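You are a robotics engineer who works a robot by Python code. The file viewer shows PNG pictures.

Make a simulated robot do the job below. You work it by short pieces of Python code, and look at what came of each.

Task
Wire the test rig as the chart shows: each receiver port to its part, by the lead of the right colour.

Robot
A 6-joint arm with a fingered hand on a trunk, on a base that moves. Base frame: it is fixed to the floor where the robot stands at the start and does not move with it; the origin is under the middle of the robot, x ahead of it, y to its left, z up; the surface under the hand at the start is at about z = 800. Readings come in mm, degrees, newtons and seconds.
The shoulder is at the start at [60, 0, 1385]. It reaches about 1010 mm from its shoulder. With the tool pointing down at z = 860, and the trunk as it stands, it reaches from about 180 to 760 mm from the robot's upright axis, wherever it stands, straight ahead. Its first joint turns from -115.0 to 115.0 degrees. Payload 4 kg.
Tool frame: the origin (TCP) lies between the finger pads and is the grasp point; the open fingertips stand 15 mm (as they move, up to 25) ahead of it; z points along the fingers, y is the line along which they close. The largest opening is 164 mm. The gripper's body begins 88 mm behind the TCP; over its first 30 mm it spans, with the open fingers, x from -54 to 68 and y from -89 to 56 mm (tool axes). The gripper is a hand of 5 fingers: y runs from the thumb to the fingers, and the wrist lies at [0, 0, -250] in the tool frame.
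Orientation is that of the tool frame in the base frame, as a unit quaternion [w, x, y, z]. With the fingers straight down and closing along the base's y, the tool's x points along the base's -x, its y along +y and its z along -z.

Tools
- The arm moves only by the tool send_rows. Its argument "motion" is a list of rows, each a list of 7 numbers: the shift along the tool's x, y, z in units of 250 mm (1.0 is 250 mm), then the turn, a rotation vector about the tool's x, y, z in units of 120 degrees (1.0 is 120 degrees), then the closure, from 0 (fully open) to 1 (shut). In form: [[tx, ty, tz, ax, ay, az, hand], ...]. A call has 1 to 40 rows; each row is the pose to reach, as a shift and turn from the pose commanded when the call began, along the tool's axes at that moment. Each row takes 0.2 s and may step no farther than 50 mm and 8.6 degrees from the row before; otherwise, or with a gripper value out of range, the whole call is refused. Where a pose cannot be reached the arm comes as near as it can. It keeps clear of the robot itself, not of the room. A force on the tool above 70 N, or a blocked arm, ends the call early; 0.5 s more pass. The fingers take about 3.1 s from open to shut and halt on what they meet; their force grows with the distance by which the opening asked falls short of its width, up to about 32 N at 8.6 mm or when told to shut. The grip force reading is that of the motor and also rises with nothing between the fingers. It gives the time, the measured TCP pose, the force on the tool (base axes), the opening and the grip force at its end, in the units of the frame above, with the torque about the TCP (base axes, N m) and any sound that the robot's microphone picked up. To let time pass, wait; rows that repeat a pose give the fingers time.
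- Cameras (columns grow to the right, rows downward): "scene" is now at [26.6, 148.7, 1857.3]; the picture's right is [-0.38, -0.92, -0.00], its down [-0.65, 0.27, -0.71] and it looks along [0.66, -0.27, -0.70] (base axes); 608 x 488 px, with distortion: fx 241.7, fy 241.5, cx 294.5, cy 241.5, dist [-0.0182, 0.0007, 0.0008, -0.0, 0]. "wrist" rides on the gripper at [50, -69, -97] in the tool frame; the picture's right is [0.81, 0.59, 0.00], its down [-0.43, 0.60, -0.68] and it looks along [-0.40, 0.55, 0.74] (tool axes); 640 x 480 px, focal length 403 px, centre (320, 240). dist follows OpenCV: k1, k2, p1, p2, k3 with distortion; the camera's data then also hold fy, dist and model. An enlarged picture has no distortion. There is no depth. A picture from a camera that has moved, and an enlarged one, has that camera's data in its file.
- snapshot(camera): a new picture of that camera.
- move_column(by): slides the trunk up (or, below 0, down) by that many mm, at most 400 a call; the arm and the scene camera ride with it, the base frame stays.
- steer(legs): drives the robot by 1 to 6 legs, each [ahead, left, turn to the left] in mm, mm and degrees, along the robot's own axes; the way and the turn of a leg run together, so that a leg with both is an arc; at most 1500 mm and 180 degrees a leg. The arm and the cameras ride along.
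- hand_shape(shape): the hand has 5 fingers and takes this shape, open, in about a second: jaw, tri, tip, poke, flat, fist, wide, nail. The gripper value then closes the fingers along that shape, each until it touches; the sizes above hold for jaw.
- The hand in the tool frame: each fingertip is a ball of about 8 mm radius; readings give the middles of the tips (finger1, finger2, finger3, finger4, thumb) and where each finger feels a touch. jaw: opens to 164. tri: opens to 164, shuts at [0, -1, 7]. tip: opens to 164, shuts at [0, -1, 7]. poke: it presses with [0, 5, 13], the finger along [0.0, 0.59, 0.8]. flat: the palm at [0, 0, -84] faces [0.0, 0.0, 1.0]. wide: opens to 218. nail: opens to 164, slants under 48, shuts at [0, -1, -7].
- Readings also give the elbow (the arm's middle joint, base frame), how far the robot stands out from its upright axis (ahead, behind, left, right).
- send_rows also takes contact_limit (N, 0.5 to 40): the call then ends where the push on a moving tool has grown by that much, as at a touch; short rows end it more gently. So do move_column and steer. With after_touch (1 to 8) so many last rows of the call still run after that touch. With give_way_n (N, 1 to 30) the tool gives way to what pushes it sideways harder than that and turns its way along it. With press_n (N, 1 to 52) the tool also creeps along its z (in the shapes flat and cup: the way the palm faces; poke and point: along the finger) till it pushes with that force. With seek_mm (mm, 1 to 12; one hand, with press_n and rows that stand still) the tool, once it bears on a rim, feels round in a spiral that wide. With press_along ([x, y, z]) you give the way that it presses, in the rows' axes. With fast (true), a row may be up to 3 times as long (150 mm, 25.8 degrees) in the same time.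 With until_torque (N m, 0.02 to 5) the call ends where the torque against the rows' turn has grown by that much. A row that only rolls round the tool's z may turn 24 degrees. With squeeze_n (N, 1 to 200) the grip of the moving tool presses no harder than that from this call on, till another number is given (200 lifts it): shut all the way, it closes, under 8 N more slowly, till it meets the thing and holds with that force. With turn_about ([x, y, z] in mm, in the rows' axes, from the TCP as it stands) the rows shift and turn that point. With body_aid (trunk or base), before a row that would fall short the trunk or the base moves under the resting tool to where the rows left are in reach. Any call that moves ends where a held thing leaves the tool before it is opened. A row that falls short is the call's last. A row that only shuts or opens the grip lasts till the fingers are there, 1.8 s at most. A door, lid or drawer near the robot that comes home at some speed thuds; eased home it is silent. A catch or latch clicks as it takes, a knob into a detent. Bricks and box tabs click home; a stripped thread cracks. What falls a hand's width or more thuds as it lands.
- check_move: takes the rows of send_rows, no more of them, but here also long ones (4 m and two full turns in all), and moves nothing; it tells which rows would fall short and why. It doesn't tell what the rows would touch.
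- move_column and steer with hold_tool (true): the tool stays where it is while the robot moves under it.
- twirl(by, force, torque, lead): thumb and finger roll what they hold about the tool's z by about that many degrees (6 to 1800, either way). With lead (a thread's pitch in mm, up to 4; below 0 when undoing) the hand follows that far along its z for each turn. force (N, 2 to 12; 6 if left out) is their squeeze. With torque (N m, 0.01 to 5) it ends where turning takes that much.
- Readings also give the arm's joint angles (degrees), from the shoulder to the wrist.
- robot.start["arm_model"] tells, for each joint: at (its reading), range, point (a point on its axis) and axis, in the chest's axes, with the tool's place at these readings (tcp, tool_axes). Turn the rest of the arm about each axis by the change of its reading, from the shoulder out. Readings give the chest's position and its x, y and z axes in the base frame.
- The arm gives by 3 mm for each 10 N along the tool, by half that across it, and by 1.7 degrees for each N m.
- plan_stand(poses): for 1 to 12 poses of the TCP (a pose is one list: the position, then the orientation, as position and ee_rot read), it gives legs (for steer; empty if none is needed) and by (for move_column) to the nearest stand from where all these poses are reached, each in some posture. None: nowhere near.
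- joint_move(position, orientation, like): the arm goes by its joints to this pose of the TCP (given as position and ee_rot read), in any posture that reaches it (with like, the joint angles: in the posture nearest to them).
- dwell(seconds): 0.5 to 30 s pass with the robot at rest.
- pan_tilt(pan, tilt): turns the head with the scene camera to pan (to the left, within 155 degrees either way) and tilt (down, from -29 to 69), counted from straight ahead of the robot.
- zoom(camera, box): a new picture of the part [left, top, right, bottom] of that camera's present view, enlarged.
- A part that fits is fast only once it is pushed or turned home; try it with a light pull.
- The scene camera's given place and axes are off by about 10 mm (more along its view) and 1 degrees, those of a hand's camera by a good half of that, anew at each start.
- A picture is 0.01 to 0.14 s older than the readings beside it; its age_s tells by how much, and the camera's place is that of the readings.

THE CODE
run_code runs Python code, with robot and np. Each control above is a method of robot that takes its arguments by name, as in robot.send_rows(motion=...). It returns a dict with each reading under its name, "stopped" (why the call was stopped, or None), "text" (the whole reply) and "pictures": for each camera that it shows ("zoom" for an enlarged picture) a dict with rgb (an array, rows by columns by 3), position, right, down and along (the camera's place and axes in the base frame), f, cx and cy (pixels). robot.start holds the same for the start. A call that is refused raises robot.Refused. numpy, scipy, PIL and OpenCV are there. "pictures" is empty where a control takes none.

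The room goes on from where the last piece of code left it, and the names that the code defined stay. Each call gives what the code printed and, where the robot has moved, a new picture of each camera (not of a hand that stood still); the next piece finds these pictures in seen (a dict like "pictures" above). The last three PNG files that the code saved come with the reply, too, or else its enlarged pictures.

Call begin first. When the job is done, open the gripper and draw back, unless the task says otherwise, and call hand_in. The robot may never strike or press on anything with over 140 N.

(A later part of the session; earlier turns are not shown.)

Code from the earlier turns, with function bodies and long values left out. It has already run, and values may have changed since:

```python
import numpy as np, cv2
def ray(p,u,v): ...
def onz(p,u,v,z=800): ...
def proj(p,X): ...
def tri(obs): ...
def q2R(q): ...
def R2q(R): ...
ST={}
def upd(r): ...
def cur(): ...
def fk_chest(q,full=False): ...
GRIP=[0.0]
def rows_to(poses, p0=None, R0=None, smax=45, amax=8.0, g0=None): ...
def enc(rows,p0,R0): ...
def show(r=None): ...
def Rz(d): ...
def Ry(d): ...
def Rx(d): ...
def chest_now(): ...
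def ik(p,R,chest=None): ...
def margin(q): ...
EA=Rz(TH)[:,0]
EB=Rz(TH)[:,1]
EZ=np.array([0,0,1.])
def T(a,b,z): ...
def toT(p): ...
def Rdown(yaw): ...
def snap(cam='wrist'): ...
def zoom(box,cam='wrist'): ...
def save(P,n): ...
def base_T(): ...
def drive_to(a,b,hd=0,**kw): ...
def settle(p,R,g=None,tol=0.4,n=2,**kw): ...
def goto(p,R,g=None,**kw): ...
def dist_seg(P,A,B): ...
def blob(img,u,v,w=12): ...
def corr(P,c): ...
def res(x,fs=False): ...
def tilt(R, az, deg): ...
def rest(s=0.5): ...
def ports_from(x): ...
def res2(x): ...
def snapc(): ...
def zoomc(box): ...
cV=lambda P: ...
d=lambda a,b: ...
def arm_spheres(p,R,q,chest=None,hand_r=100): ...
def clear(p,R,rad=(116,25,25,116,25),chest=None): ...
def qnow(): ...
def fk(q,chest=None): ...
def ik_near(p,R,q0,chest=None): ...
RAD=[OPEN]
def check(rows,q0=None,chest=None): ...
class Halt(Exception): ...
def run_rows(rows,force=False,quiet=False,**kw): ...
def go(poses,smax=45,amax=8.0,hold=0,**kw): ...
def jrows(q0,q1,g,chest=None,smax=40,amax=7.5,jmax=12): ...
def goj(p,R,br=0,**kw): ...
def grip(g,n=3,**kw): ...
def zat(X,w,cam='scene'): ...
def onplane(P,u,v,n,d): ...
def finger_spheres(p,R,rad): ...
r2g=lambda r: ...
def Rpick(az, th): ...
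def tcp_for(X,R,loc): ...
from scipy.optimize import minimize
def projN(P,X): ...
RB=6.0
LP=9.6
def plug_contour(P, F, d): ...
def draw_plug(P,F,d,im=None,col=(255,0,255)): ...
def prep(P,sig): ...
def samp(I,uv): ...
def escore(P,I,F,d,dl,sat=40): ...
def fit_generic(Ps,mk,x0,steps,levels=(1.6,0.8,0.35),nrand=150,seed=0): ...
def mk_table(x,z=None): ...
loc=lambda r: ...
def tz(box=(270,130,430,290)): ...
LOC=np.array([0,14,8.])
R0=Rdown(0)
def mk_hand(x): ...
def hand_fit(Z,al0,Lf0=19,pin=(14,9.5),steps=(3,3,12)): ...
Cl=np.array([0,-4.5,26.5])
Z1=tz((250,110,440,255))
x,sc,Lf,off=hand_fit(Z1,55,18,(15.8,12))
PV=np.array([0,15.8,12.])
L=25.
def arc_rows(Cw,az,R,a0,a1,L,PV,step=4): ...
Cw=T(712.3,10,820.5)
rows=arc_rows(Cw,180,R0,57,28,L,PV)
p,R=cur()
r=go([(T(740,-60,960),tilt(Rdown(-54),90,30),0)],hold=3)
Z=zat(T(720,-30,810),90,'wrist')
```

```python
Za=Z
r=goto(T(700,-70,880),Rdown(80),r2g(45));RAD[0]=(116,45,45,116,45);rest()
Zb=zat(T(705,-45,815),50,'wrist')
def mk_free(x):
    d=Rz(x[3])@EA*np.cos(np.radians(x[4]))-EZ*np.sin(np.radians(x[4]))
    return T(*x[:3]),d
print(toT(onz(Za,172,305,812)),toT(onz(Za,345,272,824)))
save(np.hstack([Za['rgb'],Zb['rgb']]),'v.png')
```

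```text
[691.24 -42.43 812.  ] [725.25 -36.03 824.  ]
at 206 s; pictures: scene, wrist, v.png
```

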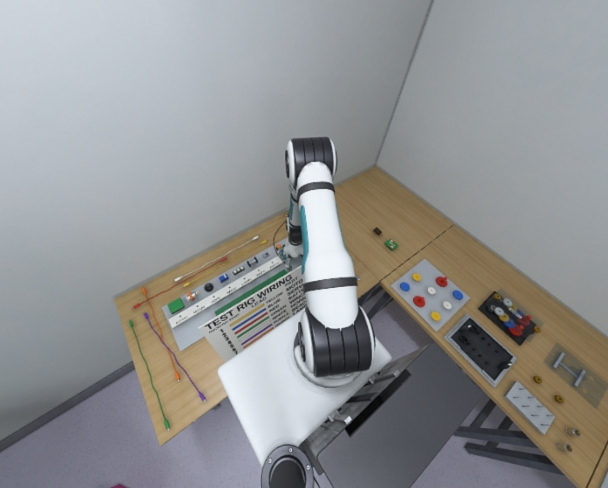

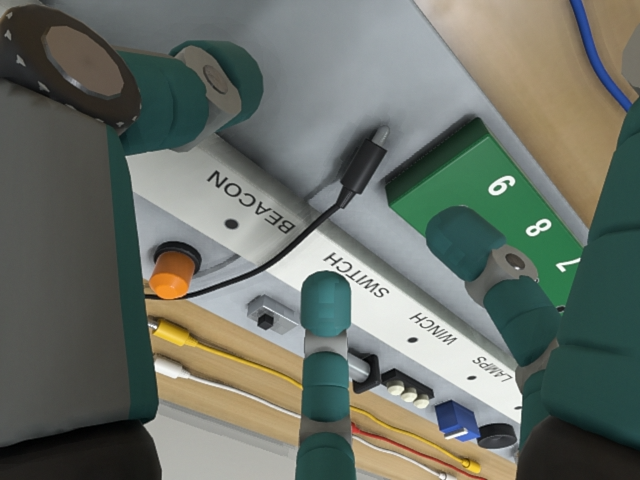

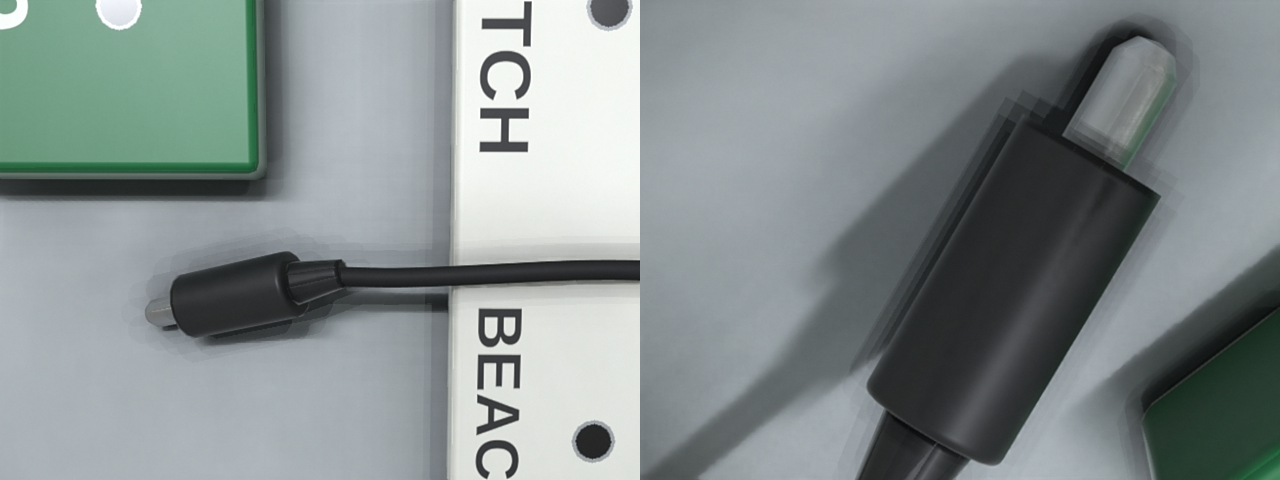

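```python
x,sc=fit_generic([Za,Zb],mk_free,[693,-42,811,191,25],[3,3,3,6,10],nrand=400);print(x,sc)
F,d=mk_free(x);print('tip',toT(F+d*LP),'rear',toT(F-d*24),'relief end',toT(F-d*34))
save(np.hstack([draw_plug(Za,F,d),draw_plug(Zb,F,d)]),'v.png')
```

```text
[694.82 -42.56 812.89 191.16  30.17] 0.3796777286589881
tip [686.68 -44.16 808.06] rear [715.18 -38.54 824.95] relief end [723.66 -36.87 829.97]
at 206 s; pictures: v.png
```

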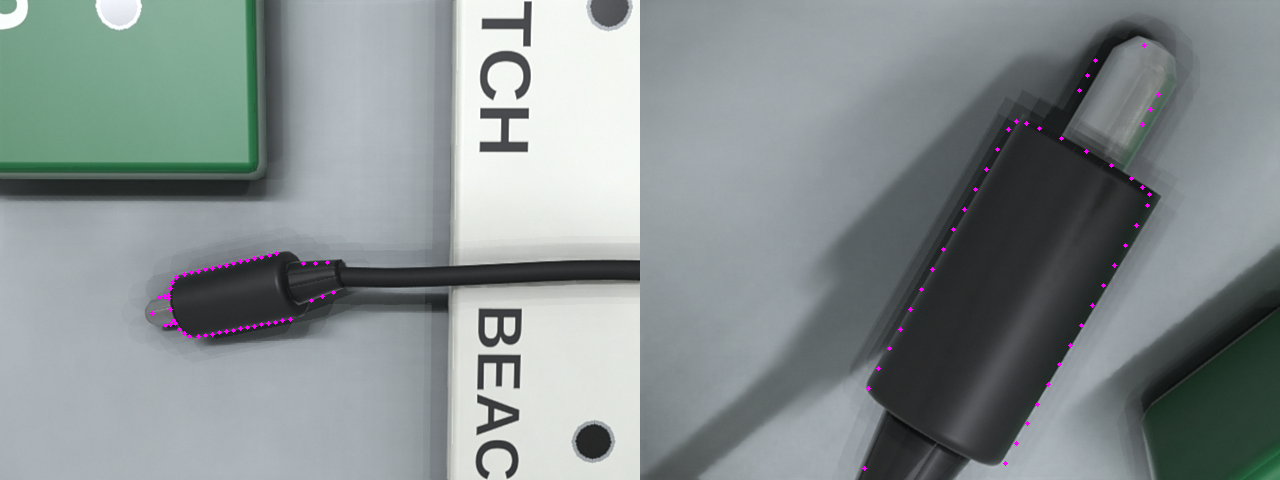

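```python
Rp=Rpick(191.2,27)
nout=np.cross(np.cross(d,-EZ),d);nout/=np.linalg.norm(nout);print(toT(nout))
X=F-d*19.5+nout*2.5-EB*0.6;print(toT(X))
RAD[0]=(116,26,26,116,26)
r=go([(tcp_for(X+[0,0,60],Rp,loc(26.5)),Rp,r2g(26.5))],hold=2)
r=goto(tcp_for(X+[0,0,20],Rp,loc(26.5)),Rp)
Z1=tz((250,110,440,255))
r=go([(tcp_for(X,Rp,loc(26.5)),Rp,None)],smax=3,hold=2,contact_limit=2.5);print(r['text'])
Z2=tz((250,110,440,255))
p,R=cur();print([toT(p+R@np.array(t_)) for t_ in ST['fingertips']])
save(np.hstack([Z1['rgb'],Z2['rgb']]),'v.png')
```

```text
[ 0.49  0.1  -0.86]
[712.6  -39.65 820.52]
stop: stopped in row 7: the force on the tool changed by as much as was asked; the commanded pose now lies on the row's line, as far along as the tool got
t: 213.6
position: [637.2, -284.5, 841.6]
ee_rot: [-0.177, 0.741, 0.629, -0.152]
wrist_force: [0.3, -1.8, 0.8]
torque: [-0.05, 0.0, 0.01]
finger_gap: 37.0
finger_force: 0.0
shape: tip
fingertips: [[111.7, -35.9, -9.2], [14.1, 20.9, 6.1], [-16.2, 22.2, 7.9], [-112.3, -35.0, -10.4], [0.3, -26.0, 7.7]]
touch: [-, [22.7, 25.4, 7.8], -, -, -]
joint angles: [18.1, 77.7, 0.0, 79.0, -17.4, 48.5, -14.6]
elbow: [595.1, -179.3, 1420.5]
joints allow a turn about the tool's z of: [180.0, -150.0]
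trunk travel left (down, up): [-913.0, 77.0]
robot x, y, heading: [266.1, 62.2, -20.3]
stands out: [637.0, 318.0, 308.0, 321.0]
chest position: [264.4, 58.3, 1384.5]
chest axes: [[0.9375, -0.3479, -0.0019], [0.3479, 0.9375, 0.0001], [0.0018, -0.0008, 1.0]]
head pan, tilt: [-35.1, 55.1]
stopped in row 7: the force on the tool changed by as much as was asked; the commanded pose now lies on the row's line, as far along as the tool got
[array([647.51,  60.91, 865.8 ]), array([709.31, -26.46, 826.64]), array([715.52, -56.12, 824.53]), array([ 692.3 , -158.57,  867.05]), array([670.27, -48.2 , 846.54])]
at 214 s; pictures: scene, wrist, v.png
```

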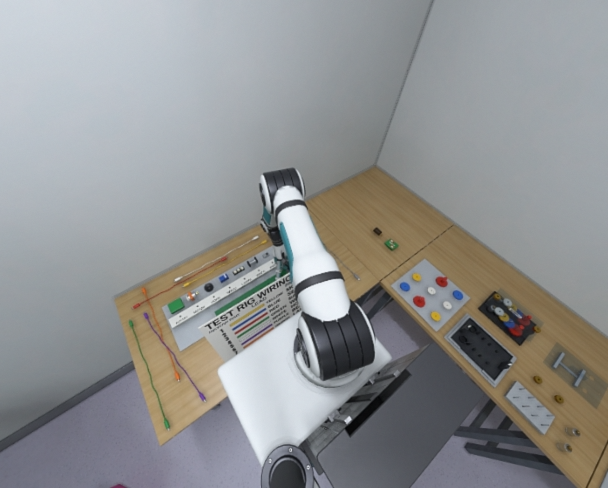

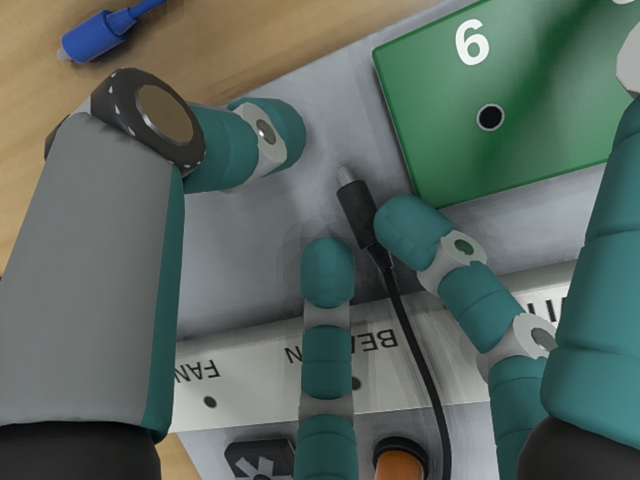

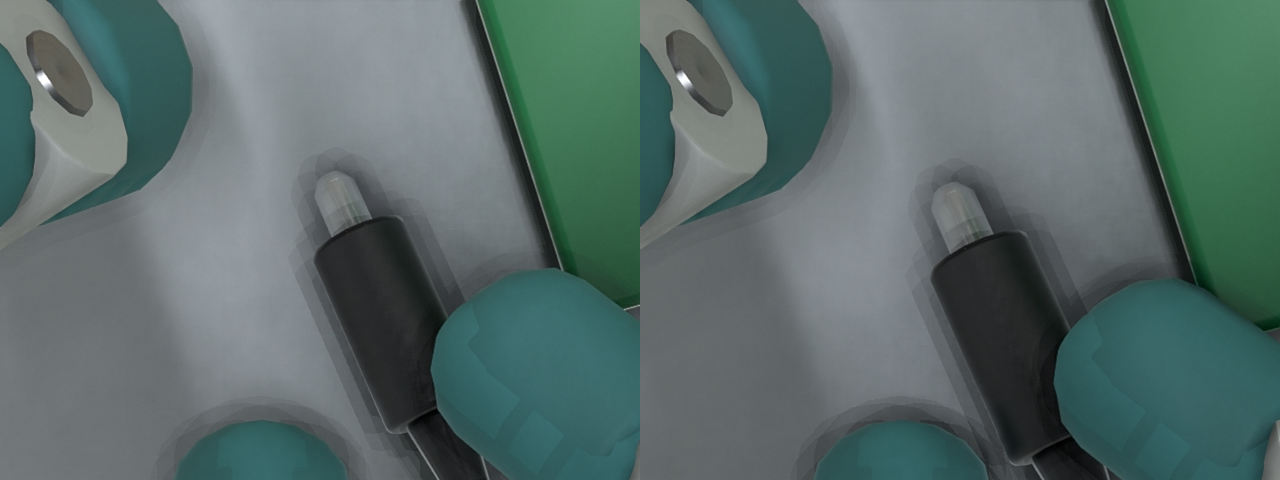

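```python
X2=X-EB*2.0+EA*0.5
p,R=cur()
r=go([(p-EB*1.5,Rp,None),(tcp_for(X2,Rp,loc(26.5)),Rp,None)],smax=1.5,hold=2,contact_limit=3.5);print(r.get('touch'),r['wrist_force'])
def tips_w():
    p,R=cur();return np.array([toT(p+R@np.array(t_)) for t_ in ST['fingertips']])
print(tips_w()[[1,2,4]])
Z1=tz((250,110,440,255))
rows=[(tcp_for(X2,Rp,loc(max(r_,21))),Rp,r2g(r_)) for r_ in np.arange(25.5,18.9,-1)]
r=run_rows(rows+[rows[-1]]*3,squeeze_n=10);print(r['fingertips'],r.get('touch'),r['mean force'])
Z2=tz((250,110,440,255))
x,sc,Lf,off=hand_fit(Z2,33,19,(16,7));print(x,sc,Lf,off)
save(np.hstack([Z1['rgb'],draw_plug(Z2,*mk_hand(x))]),'v.png')
```

```text
stop: stopped in row 5: the force on the tool changed by as much as was asked; the commanded pose now lies on the row's line, as far along as the tool got
[None, [23.8, 23.8, 7.8], None, None, None] [0.1, -3.8, 1.0]
[[709.85 -28.92 826.09]
 [715.52 -59.7  824.94]
 [670.27 -51.6  846.9 ]]
[[111.7, -35.9, -9.2], [11.8, 17.2, 6.6], [-13.1, 16.9, 7.9], [-112.0, -36.4, -10.1], [-0.4, -19.0, 7.3]] [None, [13.3, 17.7, 7.2], [-25.1, 39.9, -10.5], None, None] [0.78, -1.38, 0.37]
[ 2.1  21.09 56.11] 0.32482953171480533 19.396298456386493 -3.942540374407309
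at 218 s; pictures: scene, wrist, v.png
```

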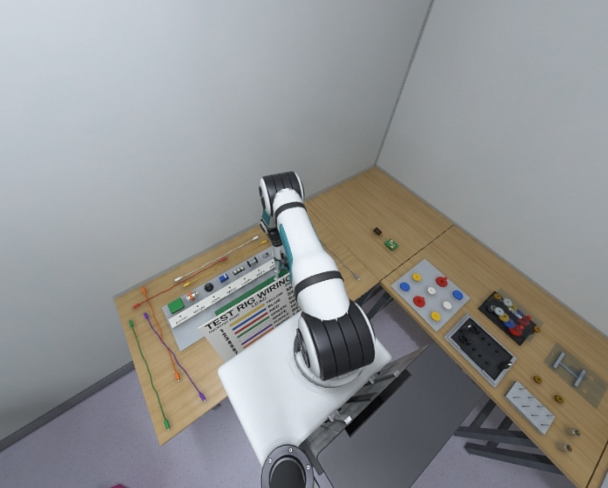

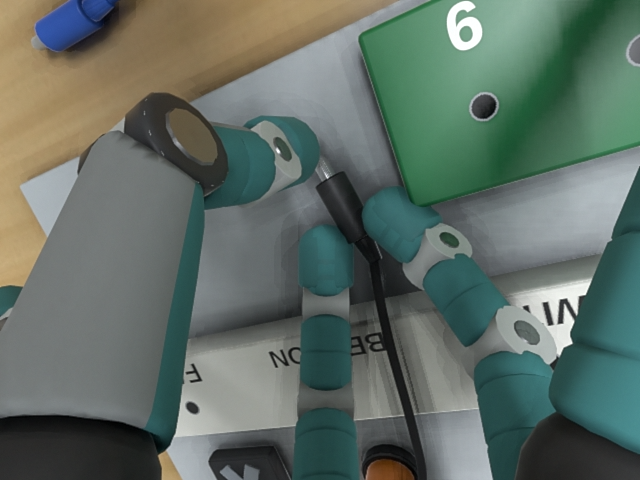

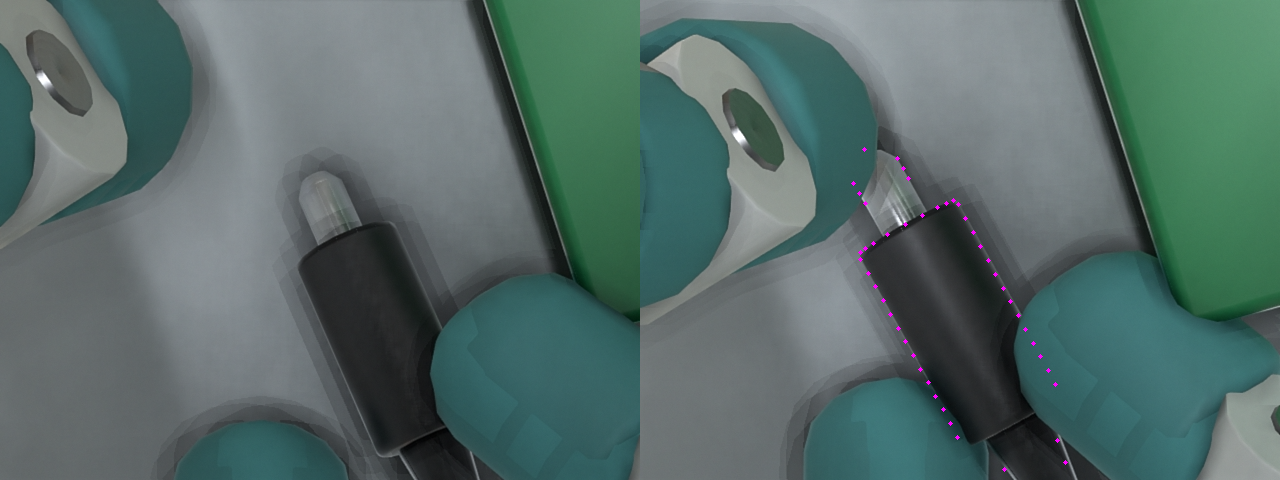

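```python
p,R=cur()
r=go([(p+[0,0,6]-EB*1.5,R,r2g(24)),(p+[0,0,30]-EB*3,R,r2g(30))],smax=5,hold=2);rest()
Za=zat(T(700,-45,812),50,'wrist')
ZB=805.0
x,sc=fit_generic([Za],mk_free,[693,-44,811,191,8],[4,4,1,6,8],nrand=400);print(x,sc)
F,d=mk_free(x);save(draw_plug(Za,F,d),'v.png')
```

```text
[705.46 -42.58 808.02 223.2   64.14] 0.23560897787306948
at 225 s; pictures: scene, wrist, v.png
```

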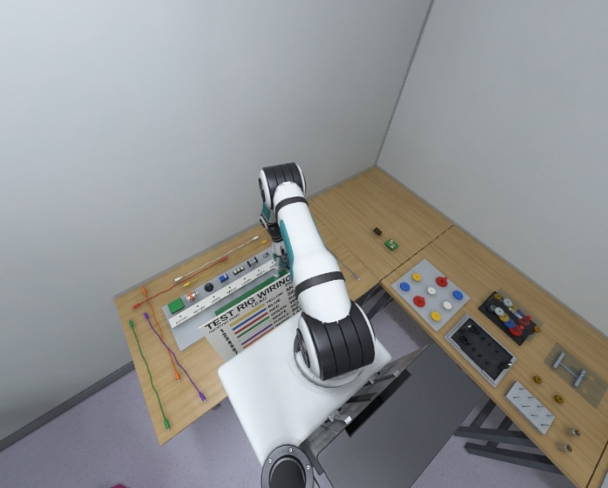

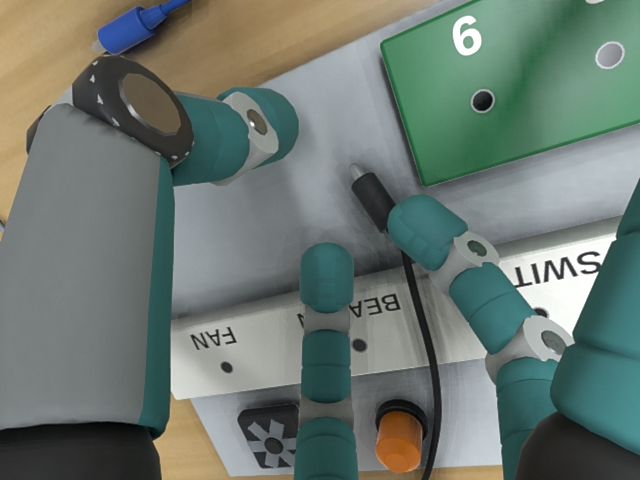

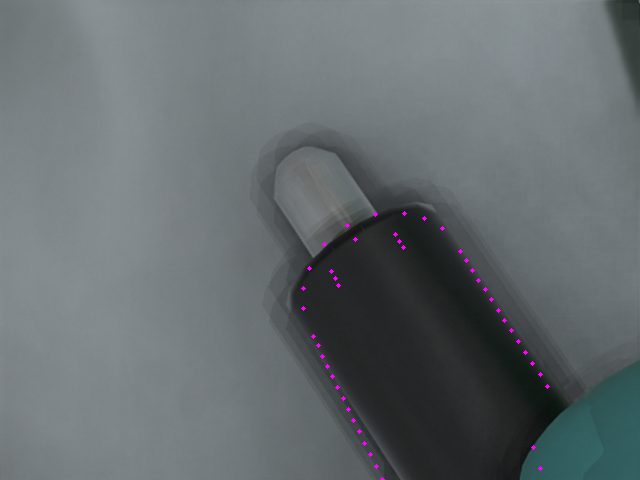

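```python
def fit_generic(Ps,mk,x0,steps,levels=(1.6,0.8,0.35),nrand=200,seed=0,prior=0.004):
    rng=np.random.default_rng(seed);x0=np.array(x0,float);steps=np.array(steps,float)
    for li,dl in enumerate(levels):
        Is=[]
        for P in Ps:
            sc=P['f']/np.linalg.norm(mk(x0)[0]-P['position']);Is.append(prep(P,max(0.8,dl*sc*0.6)))
        def f(x):
            u=np.abs(x-x0)/steps
            return -np.mean([escore(P,I,*mk(x),dl) for P,I in zip(Ps,Is)])+prior*(u**2).sum()+0.2*(np.maximum(u-1.3,0)**2).sum()
        if li==0:
            C=[x0]+[x0+steps*rng.uniform(-1,1,len(x0)) for _ in range(nrand)]
            cands=sorted(C,key=f)[:6]
        rs=[minimize(f,c,method='Nelder-Mead',options=dict(initial_simplex=np.vstack([c,c+np.diag(steps*0.15*dl)]),xatol=0.03,fatol=1e-4,maxfev=250)) for c in cands]
        rs.sort(key=lambda r:r.fun);cands=[r.x for r in rs[:3]]
    return rs[0].x,-rs[0].fun
r=goto(T(700,-70,880),Rdown(80),r2g(45));RAD[0]=(116,45,45,116,45);rest()
Zb=zat(T(705,-42,815),55,'wrist')
x,sc=fit_generic([Za,Zb],mk_free,[695,-40,813,182,28],[4,4,2,10,8],nrand=600);print(x,sc)
F,d=mk_free(x);print('tip',toT(F+d*LP),'rear',toT(F-d*24),'relief end',toT(F-d*34))
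save(np.hstack([draw_plug(Za,F,d),draw_plug(Zb,F,d)]),'v.png')
```

```text
[699.99 -41.37 813.69 196.97  38.23] 0.2330970792307504
tip [692.77 -43.58 807.75] rear [718.02 -35.87 828.54] relief end [725.53 -33.58 834.73]
at 229 s; pictures: scene, wrist, v.png
```

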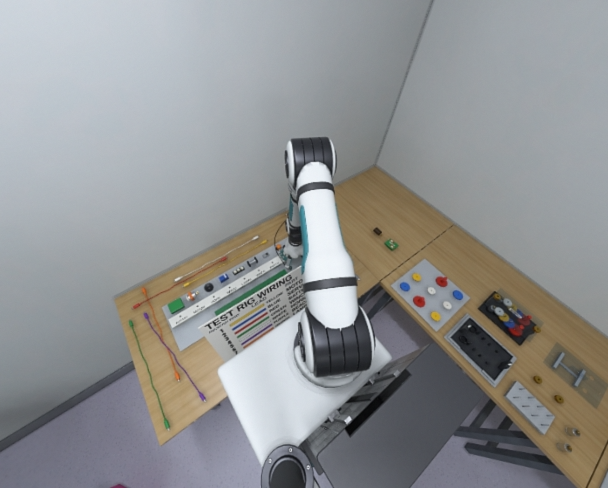

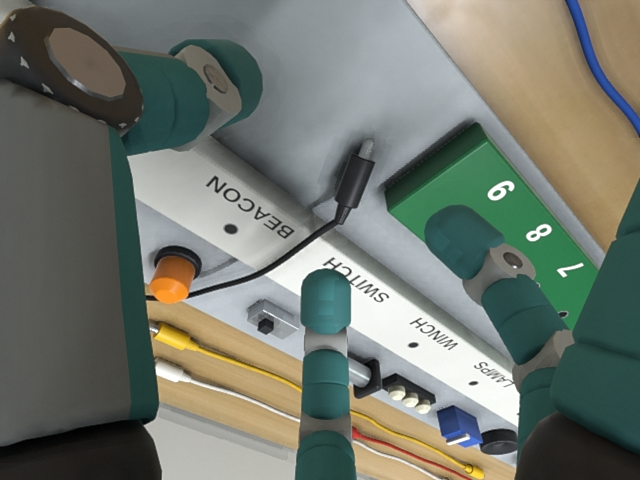

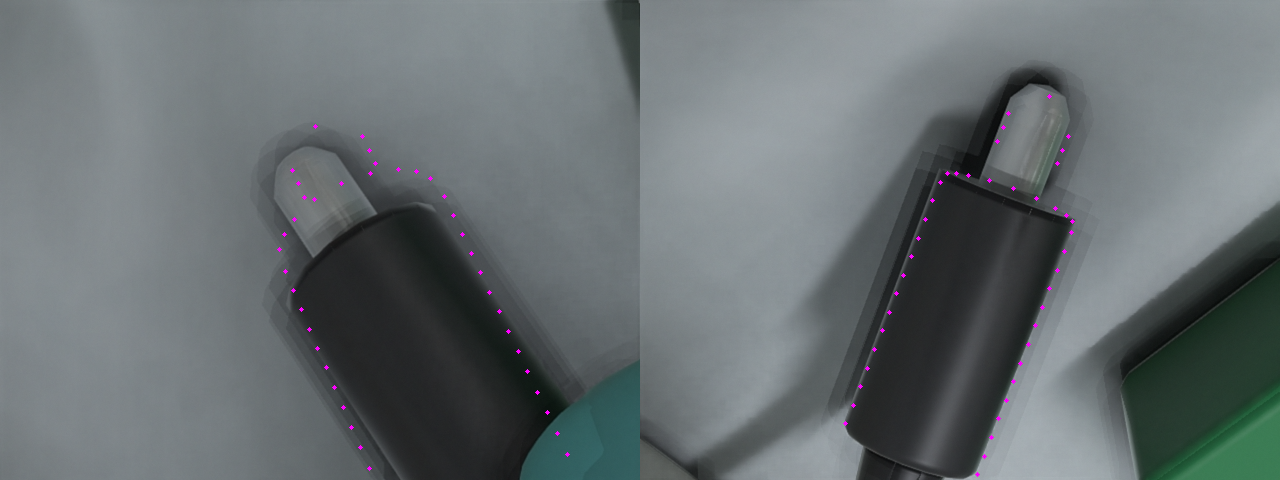

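```python
def hover(Fg,az,th=42,s=18,h=25,r_=30,via=True,zs=800):
    R=Rpick(az,th);X=np.array(Fg,float)-Rz(az)@EA*s;X[2]=zs+8
    pp=tcp_for(X+[0,0,h],R,loc(r_));RAD[0]=(116,r_,r_,116,r_)
    if via: go([(pp+[0,0,60],R,r2g(r_))])
    goto(pp,R,r2g(r_));rest();return R
p,R=cur();go([(p+[0,0,60],R,r2g(30))])
Rp=hover(T(470,-283,806),180)
W=snapc();show()
```

```text
{'t': 236.4, 'position': [345.4, -430.6, 851.7], 'wrist_force': [-0.6, -0.5, 0.5], 'finger_gap': 44.4, 'finger_force': 0.1, 'joint angles': [50.6, 82.7, 0.0, 72.8, -36.6, 59.8, -21.7]}
at 236 s; pictures: scene, wrist
```

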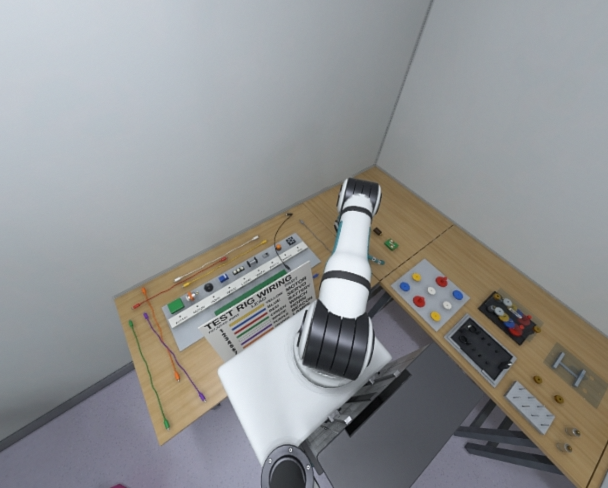

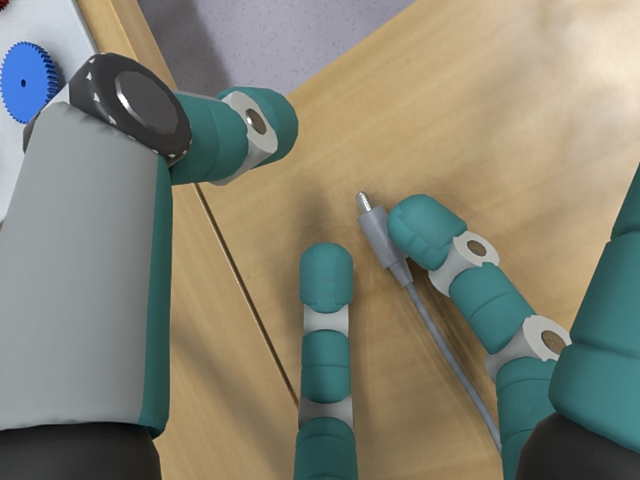

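```python
def see_flat(Fg,az,zs=800,steps=(6,6,10),w=62):
    Z=zat(np.array(Fg)-Rz(az)@EA*10,w,'wrist');f=toT(Fg)
    x,sc=fit_generic([Z],lambda x:mk_table(x,zs+RB),[f[0],f[1],az],steps,nrand=500,prior=0.002)
    F,d=mk_table(x,zs+RB);return F,x[2],sc,draw_plug(Z,F,d)
F,az,sc,im1=see_flat(T(474,-283,806),181);print(toT(F),az,sc)
Rp=hover(F,az,h=9,via=False)
F,az,sc,im2=see_flat(F,az,steps=(2.5,2.5,5));print(toT(F),az,sc)
save(np.hstack([im1,im2]),'v.png')
```

```text
[ 475.22 -284.    806.  ] 181.82322151464976 0.32416733455063285
[ 476.05 -284.72  806.  ] 182.26754996202064 0.3574894349068706
at 239 s; pictures: scene, wrist, v.png
```

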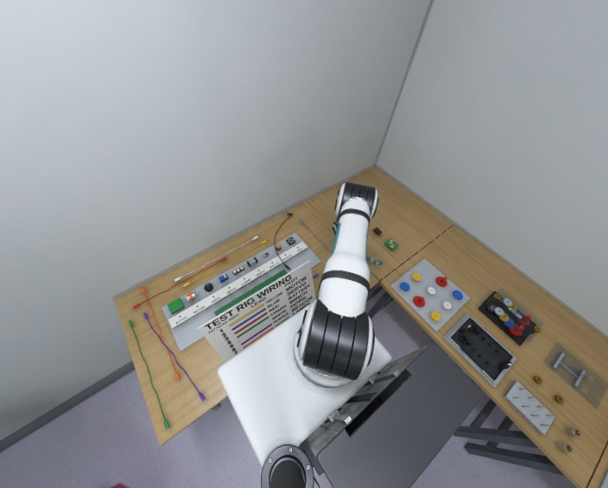

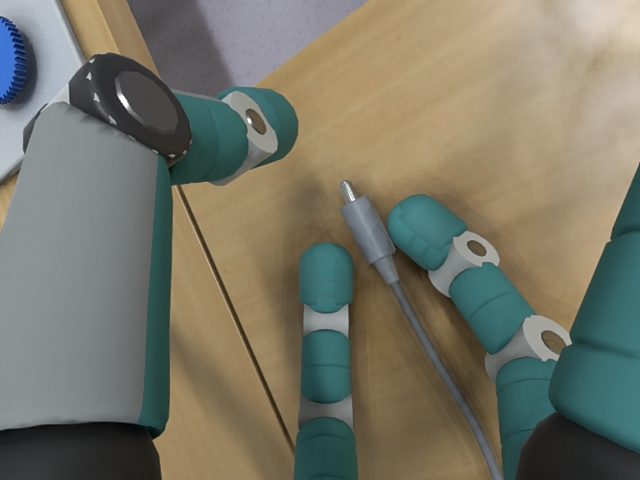

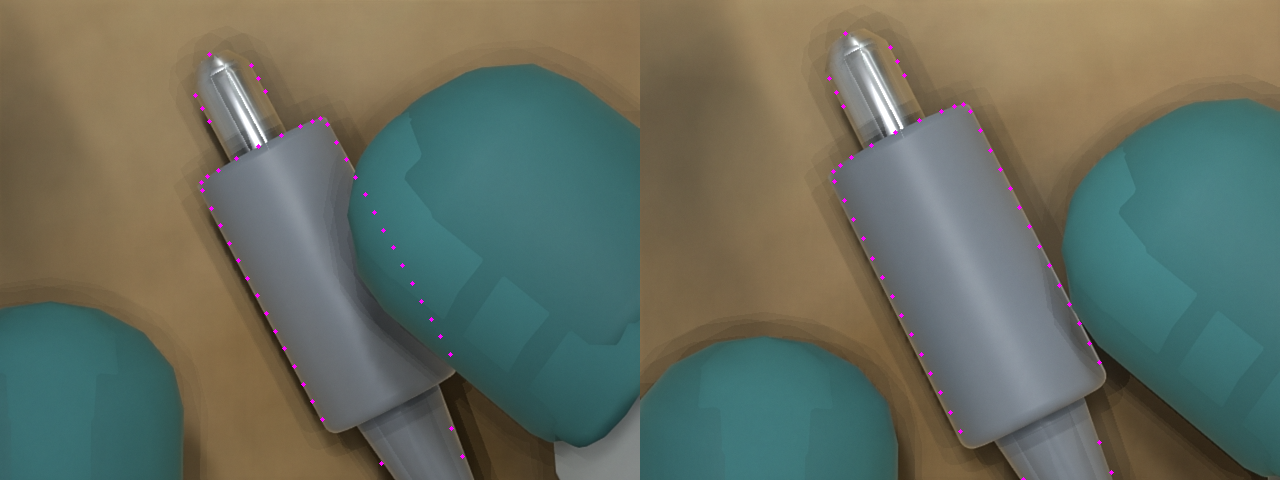

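```python
def st(): 
    print('tips',[ST['fingertips'][i] for i in (1,2,4)],'touch',LAST.get('touch'),'F',LAST.get('mean force',LAST.get('wrist_force')),'ff',ST['finger_force'])
LAST={}
def upd(r):
    LAST.clear()
    for k,v in r.items():
        if k!='pictures': ST[k]=v;LAST[k]=v
    return r
Rp=Rpick(az,42);X=F-Rz(az)@EA*18.5;X[2]=808
r=go([(tcp_for(X+[0,0,3],Rp,loc(30)),Rp,None)],hold=1)
r=go([(tcp_for(X-[0,0,4],Rp,loc(30)),Rp,None)],smax=1.0,contact_limit=3);st()
p,R=cur();Xc=p+R@loc(30);print(toT(Xc))
X[2]=Xc[2]-1.2
rows=[(tcp_for(X,Rp,loc(max(r_,20.5))),Rp,r2g(r_)) for r_ in np.arange(29,18.4,-1)]
r=run_rows(rows+[rows[-1]]*3,squeeze_n=10);st();print(tips_w()[[1,2]])
Z1=tz((250,110,440,255))
p,R=cur();r=go([(p+[0,0,20],R,None)],smax=3,hold=3);st()
Z2=tz((250,110,440,255))
ims=[]
for Z_ in (Z1,Z2):
    x,sc,Lf,off=hand_fit(Z_,48,18,(16,7),steps=(4,4,8));print(x,sc,Lf,off);ims.append(draw_plug(Z_,*mk_hand(x)))
save(np.hstack(ims),'v.png')
```

```text
stop: stopped in row 6: the force on the tool changed by as much as was asked; the commanded pose now lies on the row's line, as far along as the tool got
tips [[17.0, 23.9, 7.1], [-17.3, 23.6, 6.1], [0.3, -30.2, 5.6]] touch [None, [17.2, 31.2, 12.2], [-16.7, 30.7, 11.3], None, None] F [0.6, 0.3, 2.3] ff 0.0
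[ 495.87 -285.4   808.23]
tips [[11.6, 14.1, 6.7], [-12.2, 13.6, 6.7], [0.9, -18.7, 7.1]] touch [None, [9.9, 18.1, 9.1], [-8.0, 17.4, 9.3], None, None] F [-0.84, 0.59, 3.17] ff 0.2
[[ 490.16 -270.61  808.89]
 [ 490.63 -294.41  809.34]]
tips [[12.1, 15.5, 7.2], [-11.6, 14.8, 6.7], [0.9, -18.7, 7.1]] touch [None, [5.6, 16.0, 7.5], [-6.3, 15.2, 7.7], None, None] F [0.05, 0.11, 0.1] ff 0.0
[ 6.25 21.19 45.42] 0.26432910968051704 16.901665182840322 -3.2654651163068635
[ 5.69 19.86 51.4 ] 0.24863253315634487 16.080122993608512 -3.619792379469982
at 247 s; pictures: scene, wrist, v.png
```

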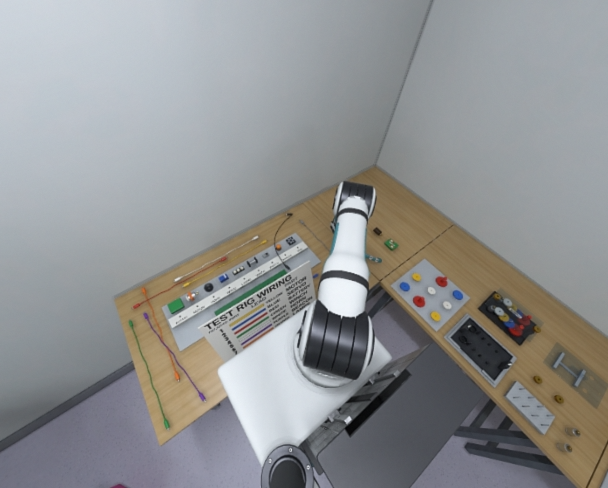

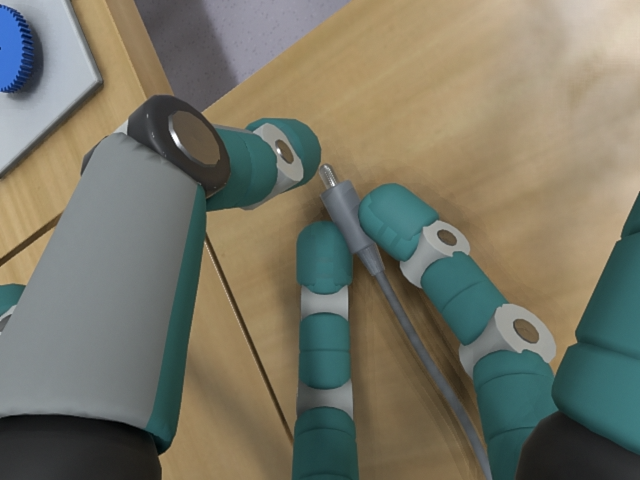

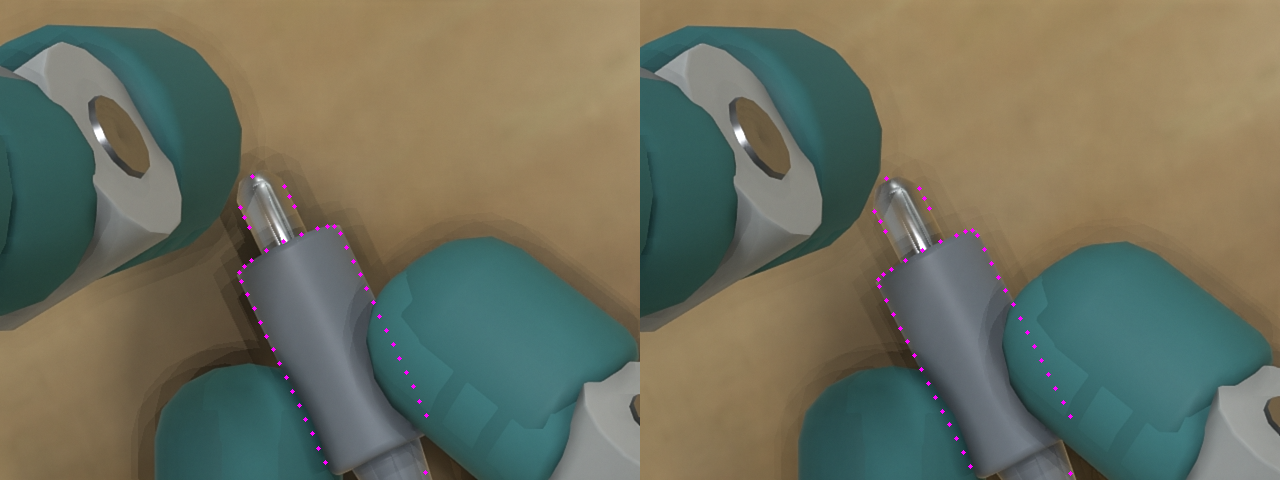

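```python
RAD[0]=(116,20,20,116,19)
PV=np.array([0,16.,8.])
Rw=Rdown(-90)
r=go([(tcp_for(T(510,-285,880),Rpick(170,30),PV),Rpick(170,30),None),(tcp_for(T(600,-260,900),Rpick(110,10),PV),Rpick(110,10),None),(tcp_for(T(766,-225,880),Rw,PV),Rw,None)],smax=14,amax=4,hold=2);st()
r=goto(tcp_for(T(766,-217,850),Rw,PV),Rw);st()
Z1=tz((250,110,440,255))
x,sc,Lf,off=hand_fit(Z1,50,17,(17,9),steps=(4,4,8));print(x,sc,Lf,off);save(draw_plug(Z1,*mk_hand(x)),'v.png')
```

```text
tips [[11.1, 15.2, 5.7], [-10.5, 15.8, 7.3], [0.9, -18.7, 7.1]] touch [None, [6.1, 16.8, 8.0], [-6.7, 17.4, 8.6], None, None] F [0.03, -0.3, 0.01] ff 0.0
tips [[10.7, 15.8, 5.7], [-10.6, 14.7, 6.8], [0.9, -18.7, 7.1]] touch [None, [6.2, 18.2, 8.2], [-5.5, 16.7, 8.5], None, None] F [0.2, 0.3, 0.0] ff 0.1
[ 7.23 20.98 52.47] 0.2357871842717005 15.047502373088754 -3.5499719132743444
at 257 s; pictures: scene, wrist, v.png
```

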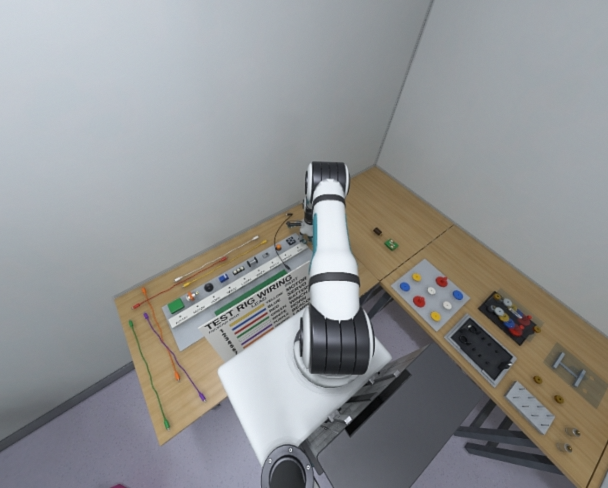

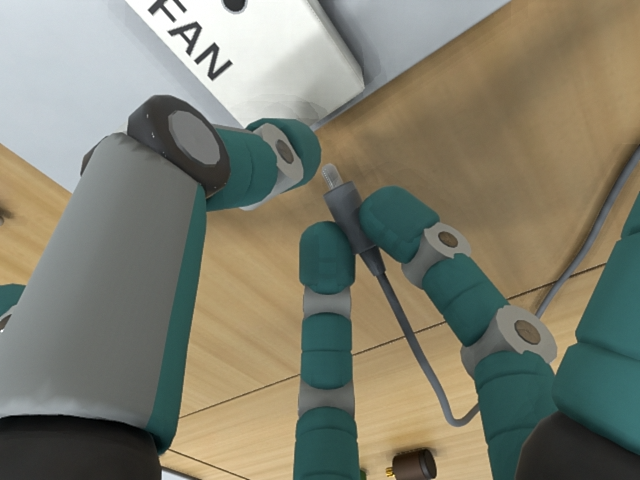

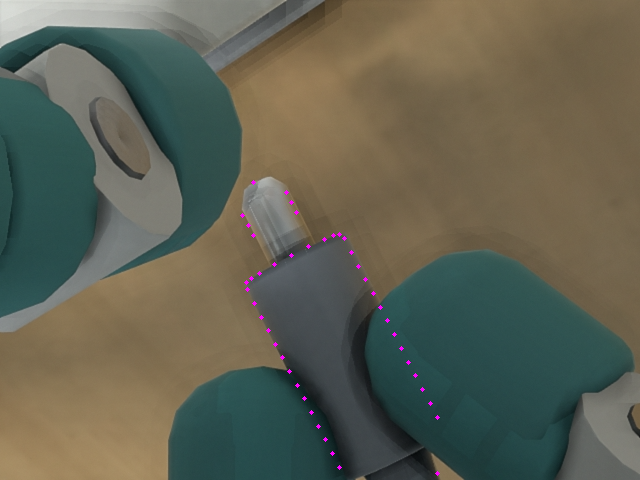

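```python
r=grip(r2g(15.3),n=3);st()
PT_=np.array([0,13.5,6.5])
Rl=Rpick(180,14)
r=go([(tcp_for(T(790,-215,885),Rw,PT_),Rw,None),(tcp_for(T(800,-170,880),Rdown(-30),PT_),Rdown(-30),None),(tcp_for(T(760,-130,865),Rl,PT_),Rl,None),(tcp_for(T(699,-125,835),Rl,PT_),Rl,None)],smax=12,amax=4,hold=2);st()
Z1=tz((250,110,440,255))
x,sc,Lf,off=hand_fit(Z1,52,16,(16,10),steps=(4,4,8));print(x,sc,Lf,off);save(draw_plug(Z1,*mk_hand(x)),'v.png')
```

```text
tips [[10.2, 8.0, 4.9], [-11.0, 7.2, 5.8], [0.4, -6.7, 2.2]] touch [None, [5.9, 7.4, 6.0], [-3.9, 8.4, 6.6], None, None] F [-0.27, 0.04, 0.04] ff 5.6
Traceback (most recent call last):
  File "code45", line 5, in <module>
    r=go([(tcp_for(T(790,-215,885),Rw,PT_),Rw,None),(tcp_for(T(800,-170,880),Rdown(-30),PT_),Rdown(-30),None),(tcp_for(T(760,-130,865),Rl,PT_),Rl,None),(tcp_for(T(699,-125,835),Rl,PT_),Rl,None)],smax=12,amax=4,hold=2);st()
  File "code21", line 46, in go
    return run_rows(rows,**kw)
  File "code21", line 39, in run_rows
    raise Halt('stopped: '+str(r['stopped']))
Halt: stopped: stopped in row 1: the held thing left the tool; the commanded pose is now the measured one
at 259 s; pictures: scene, wrist
```

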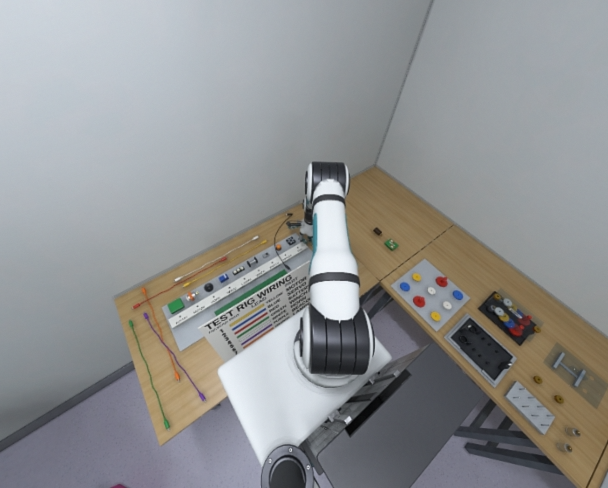

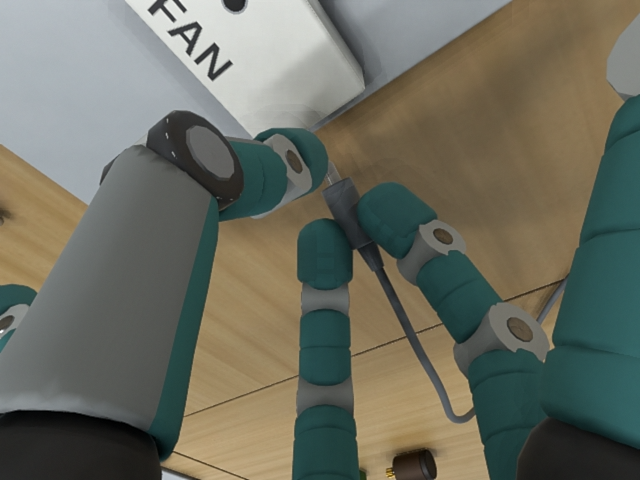

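```python
print(LAST['text']);print(GRIP)
r=rest(1.0);st()
Z1=tz((250,110,440,255))
x,sc,Lf,off=hand_fit(Z1,52,16,(16,10),steps=(4,4,8));print(x,sc,Lf,off);save(draw_plug(Z1,*mk_hand(x)),'v.png')
```

```text
t: 259.3
position: [646.4, -455.9, 859.1]
ee_rot: [0.0, 0.984, -0.178, -0.001]
wrist_force: [0.6, -0.1, -0.2]
torque: [-0.04, 0.01, 0.04]
finger_gap: 14.2
finger_force: 0.0
shape: tip
fingertips: [[110.2, -36.4, -8.5], [11.1, 15.3, 7.7], [-12.8, 14.9, 8.3], [-111.9, -36.5, -9.7], [-0.5, -15.1, 7.0]]
touch: [-, [4.9, 16.0, 10.6], [-5.9, 15.9, 10.5], -, -]
joint angles: [36.1, 75.3, 0.0, 73.8, -0.2, 30.8, 54.2]
elbow: [513.5, -255.1, 1437.8]
joints allow a turn about the tool's z of: [110.0, -220.0]
trunk travel left (down, up): [-913.0, 77.0]
robot x, y, heading: [266.1, 62.2, -20.3]
stands out: [663.0, 318.0, 308.0, 410.0]
chest position: [263.5, 59.0, 1384.8]
chest axes: [[0.9376, -0.3478, -0.0018], [0.3478, 0.9376, 0.0007], [0.0014, -0.0013, 1.0]]
head pan, tilt: [-35.1, 55.1]
stopped in row 1: the held thing left the tool; the commanded pose is now the measured one
[0.9109756097560976]
tips [[10.5, 12.4, 7.1], [-10.7, 11.4, 6.9], [-0.5, -15.1, 7.0]] touch [None, [5.3, 13.9, 9.5], [-4.6, 13.8, 9.3], None, None] F [-0.1, 0.22, 0.1] ff 0.0
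[ 4.17 21.5  53.76] 0.21299188656137122 16.33853965053388 -2.280722490468122
at 260 s; pictures: scene, wrist, v.png
```

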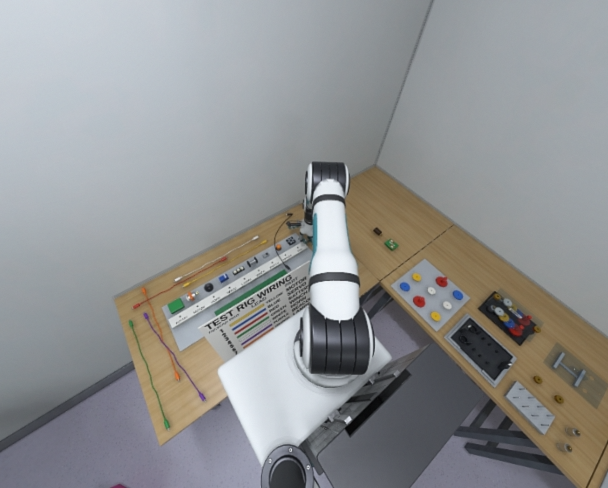

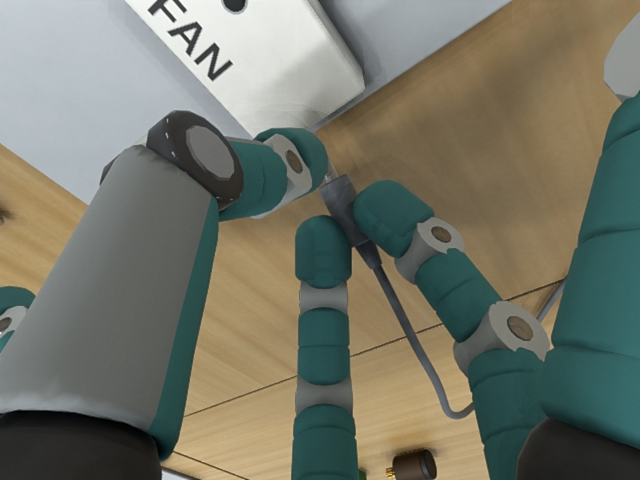

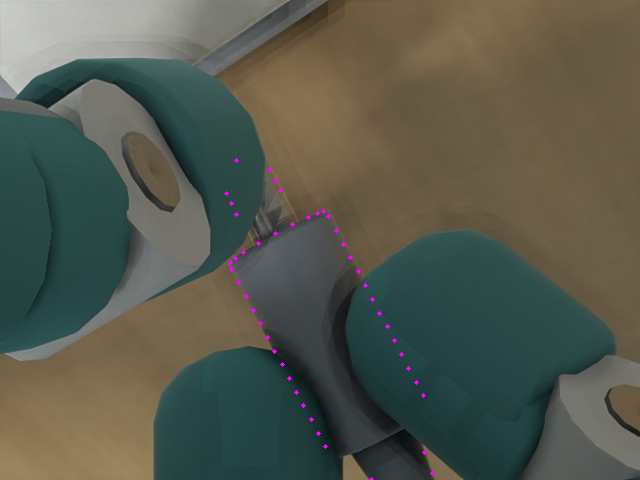

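```python
r=go([(tcp_for(T(790,-215,885),Rw,PT_),Rw,None),(tcp_for(T(800,-170,880),Rdown(-30),PT_),Rdown(-30),None),(tcp_for(T(760,-130,865),Rl,PT_),Rl,None),(tcp_for(T(699,-125,835),Rl,PT_),Rl,None)],smax=12,amax=4,hold=2);st()
Z1=tz((250,110,440,255))
x,sc,Lf,off=hand_fit(Z1,52,16,(16,10),steps=(4,4,8));print(x,sc,Lf,off);save(draw_plug(Z1,*mk_hand(x)),'v.png')
```

```text
tips [[9.9, 13.2, 6.5], [-10.6, 12.8, 6.6], [-0.5, -15.1, 7.0]] touch [None, [4.5, 14.5, 11.8], [-5.5, 14.0, 12.2], None, None] F [-0.13, 0.27, -0.6] ff 0.2
[ 0.12 19.8  59.55] 0.11261941265740048 18.656649917432354 -0.4048851903679207
at 268 s; pictures: scene, wrist, v.png
```

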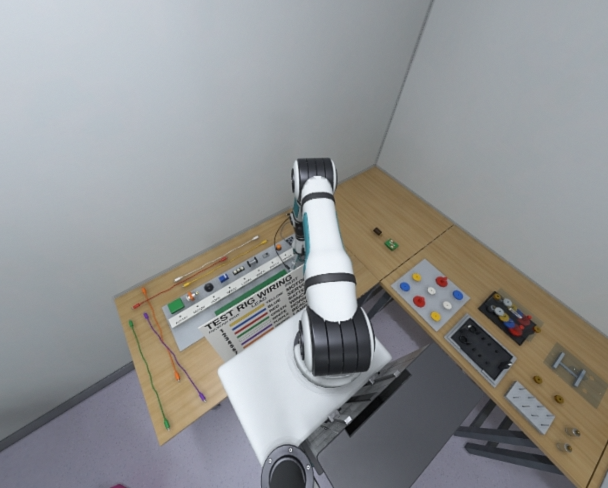

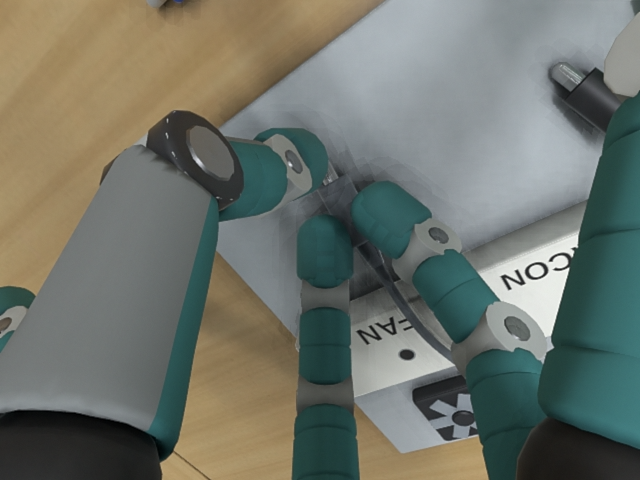

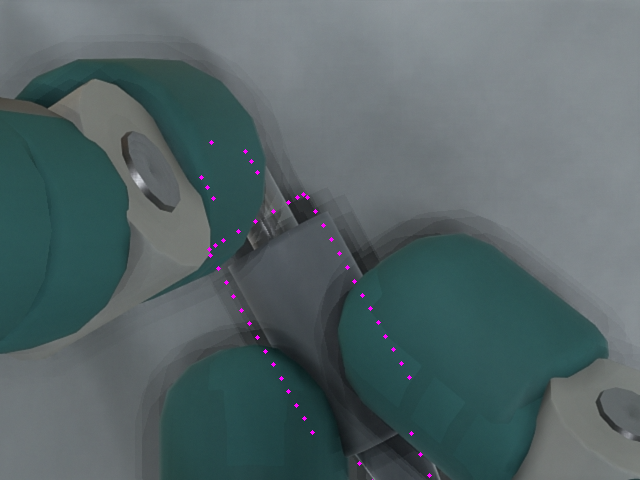

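```python
r=go([(tcp_for(T(699,-125,820),Rl,PT_),Rl,None)],smax=1.5,contact_limit=1.2);st()
p,R=cur();Xp=p+R@PT_;print(toT(Xp))
rows=[(tcp_for(Xp,Rl,loc(r_)),Rl,r2g(r_)) for r_ in np.arange(17,31,1.5)]
r=run_rows(rows+[rows[-1]]*3);st();RAD[0]=(116,30,30,116,30)
Z1=tz((270,130,460,275))
```

```text
stop: stopped in row 11: the force on the tool changed by as much as was asked; the commanded pose now lies on the row's line, as far along as the tool got
tips [[9.2, 12.1, 7.0], [-10.0, 11.9, 7.4], [-0.5, -15.1, 7.0]] touch [None, [4.7, 14.5, 12.8], [-6.1, 13.6, 13.4], None, None] F [-0.3, -0.1, 1.4] ff 0.1
[ 699.25 -125.32  822.32]
tips [[18.1, 24.0, 7.7], [-17.1, 22.7, 7.6], [-0.1, -30.1, 7.0]] touch None F [-0.23, -0.33, 0.09] ff 0.0
at 277 s; pictures: scene, wrist, 287_zoom.png
```

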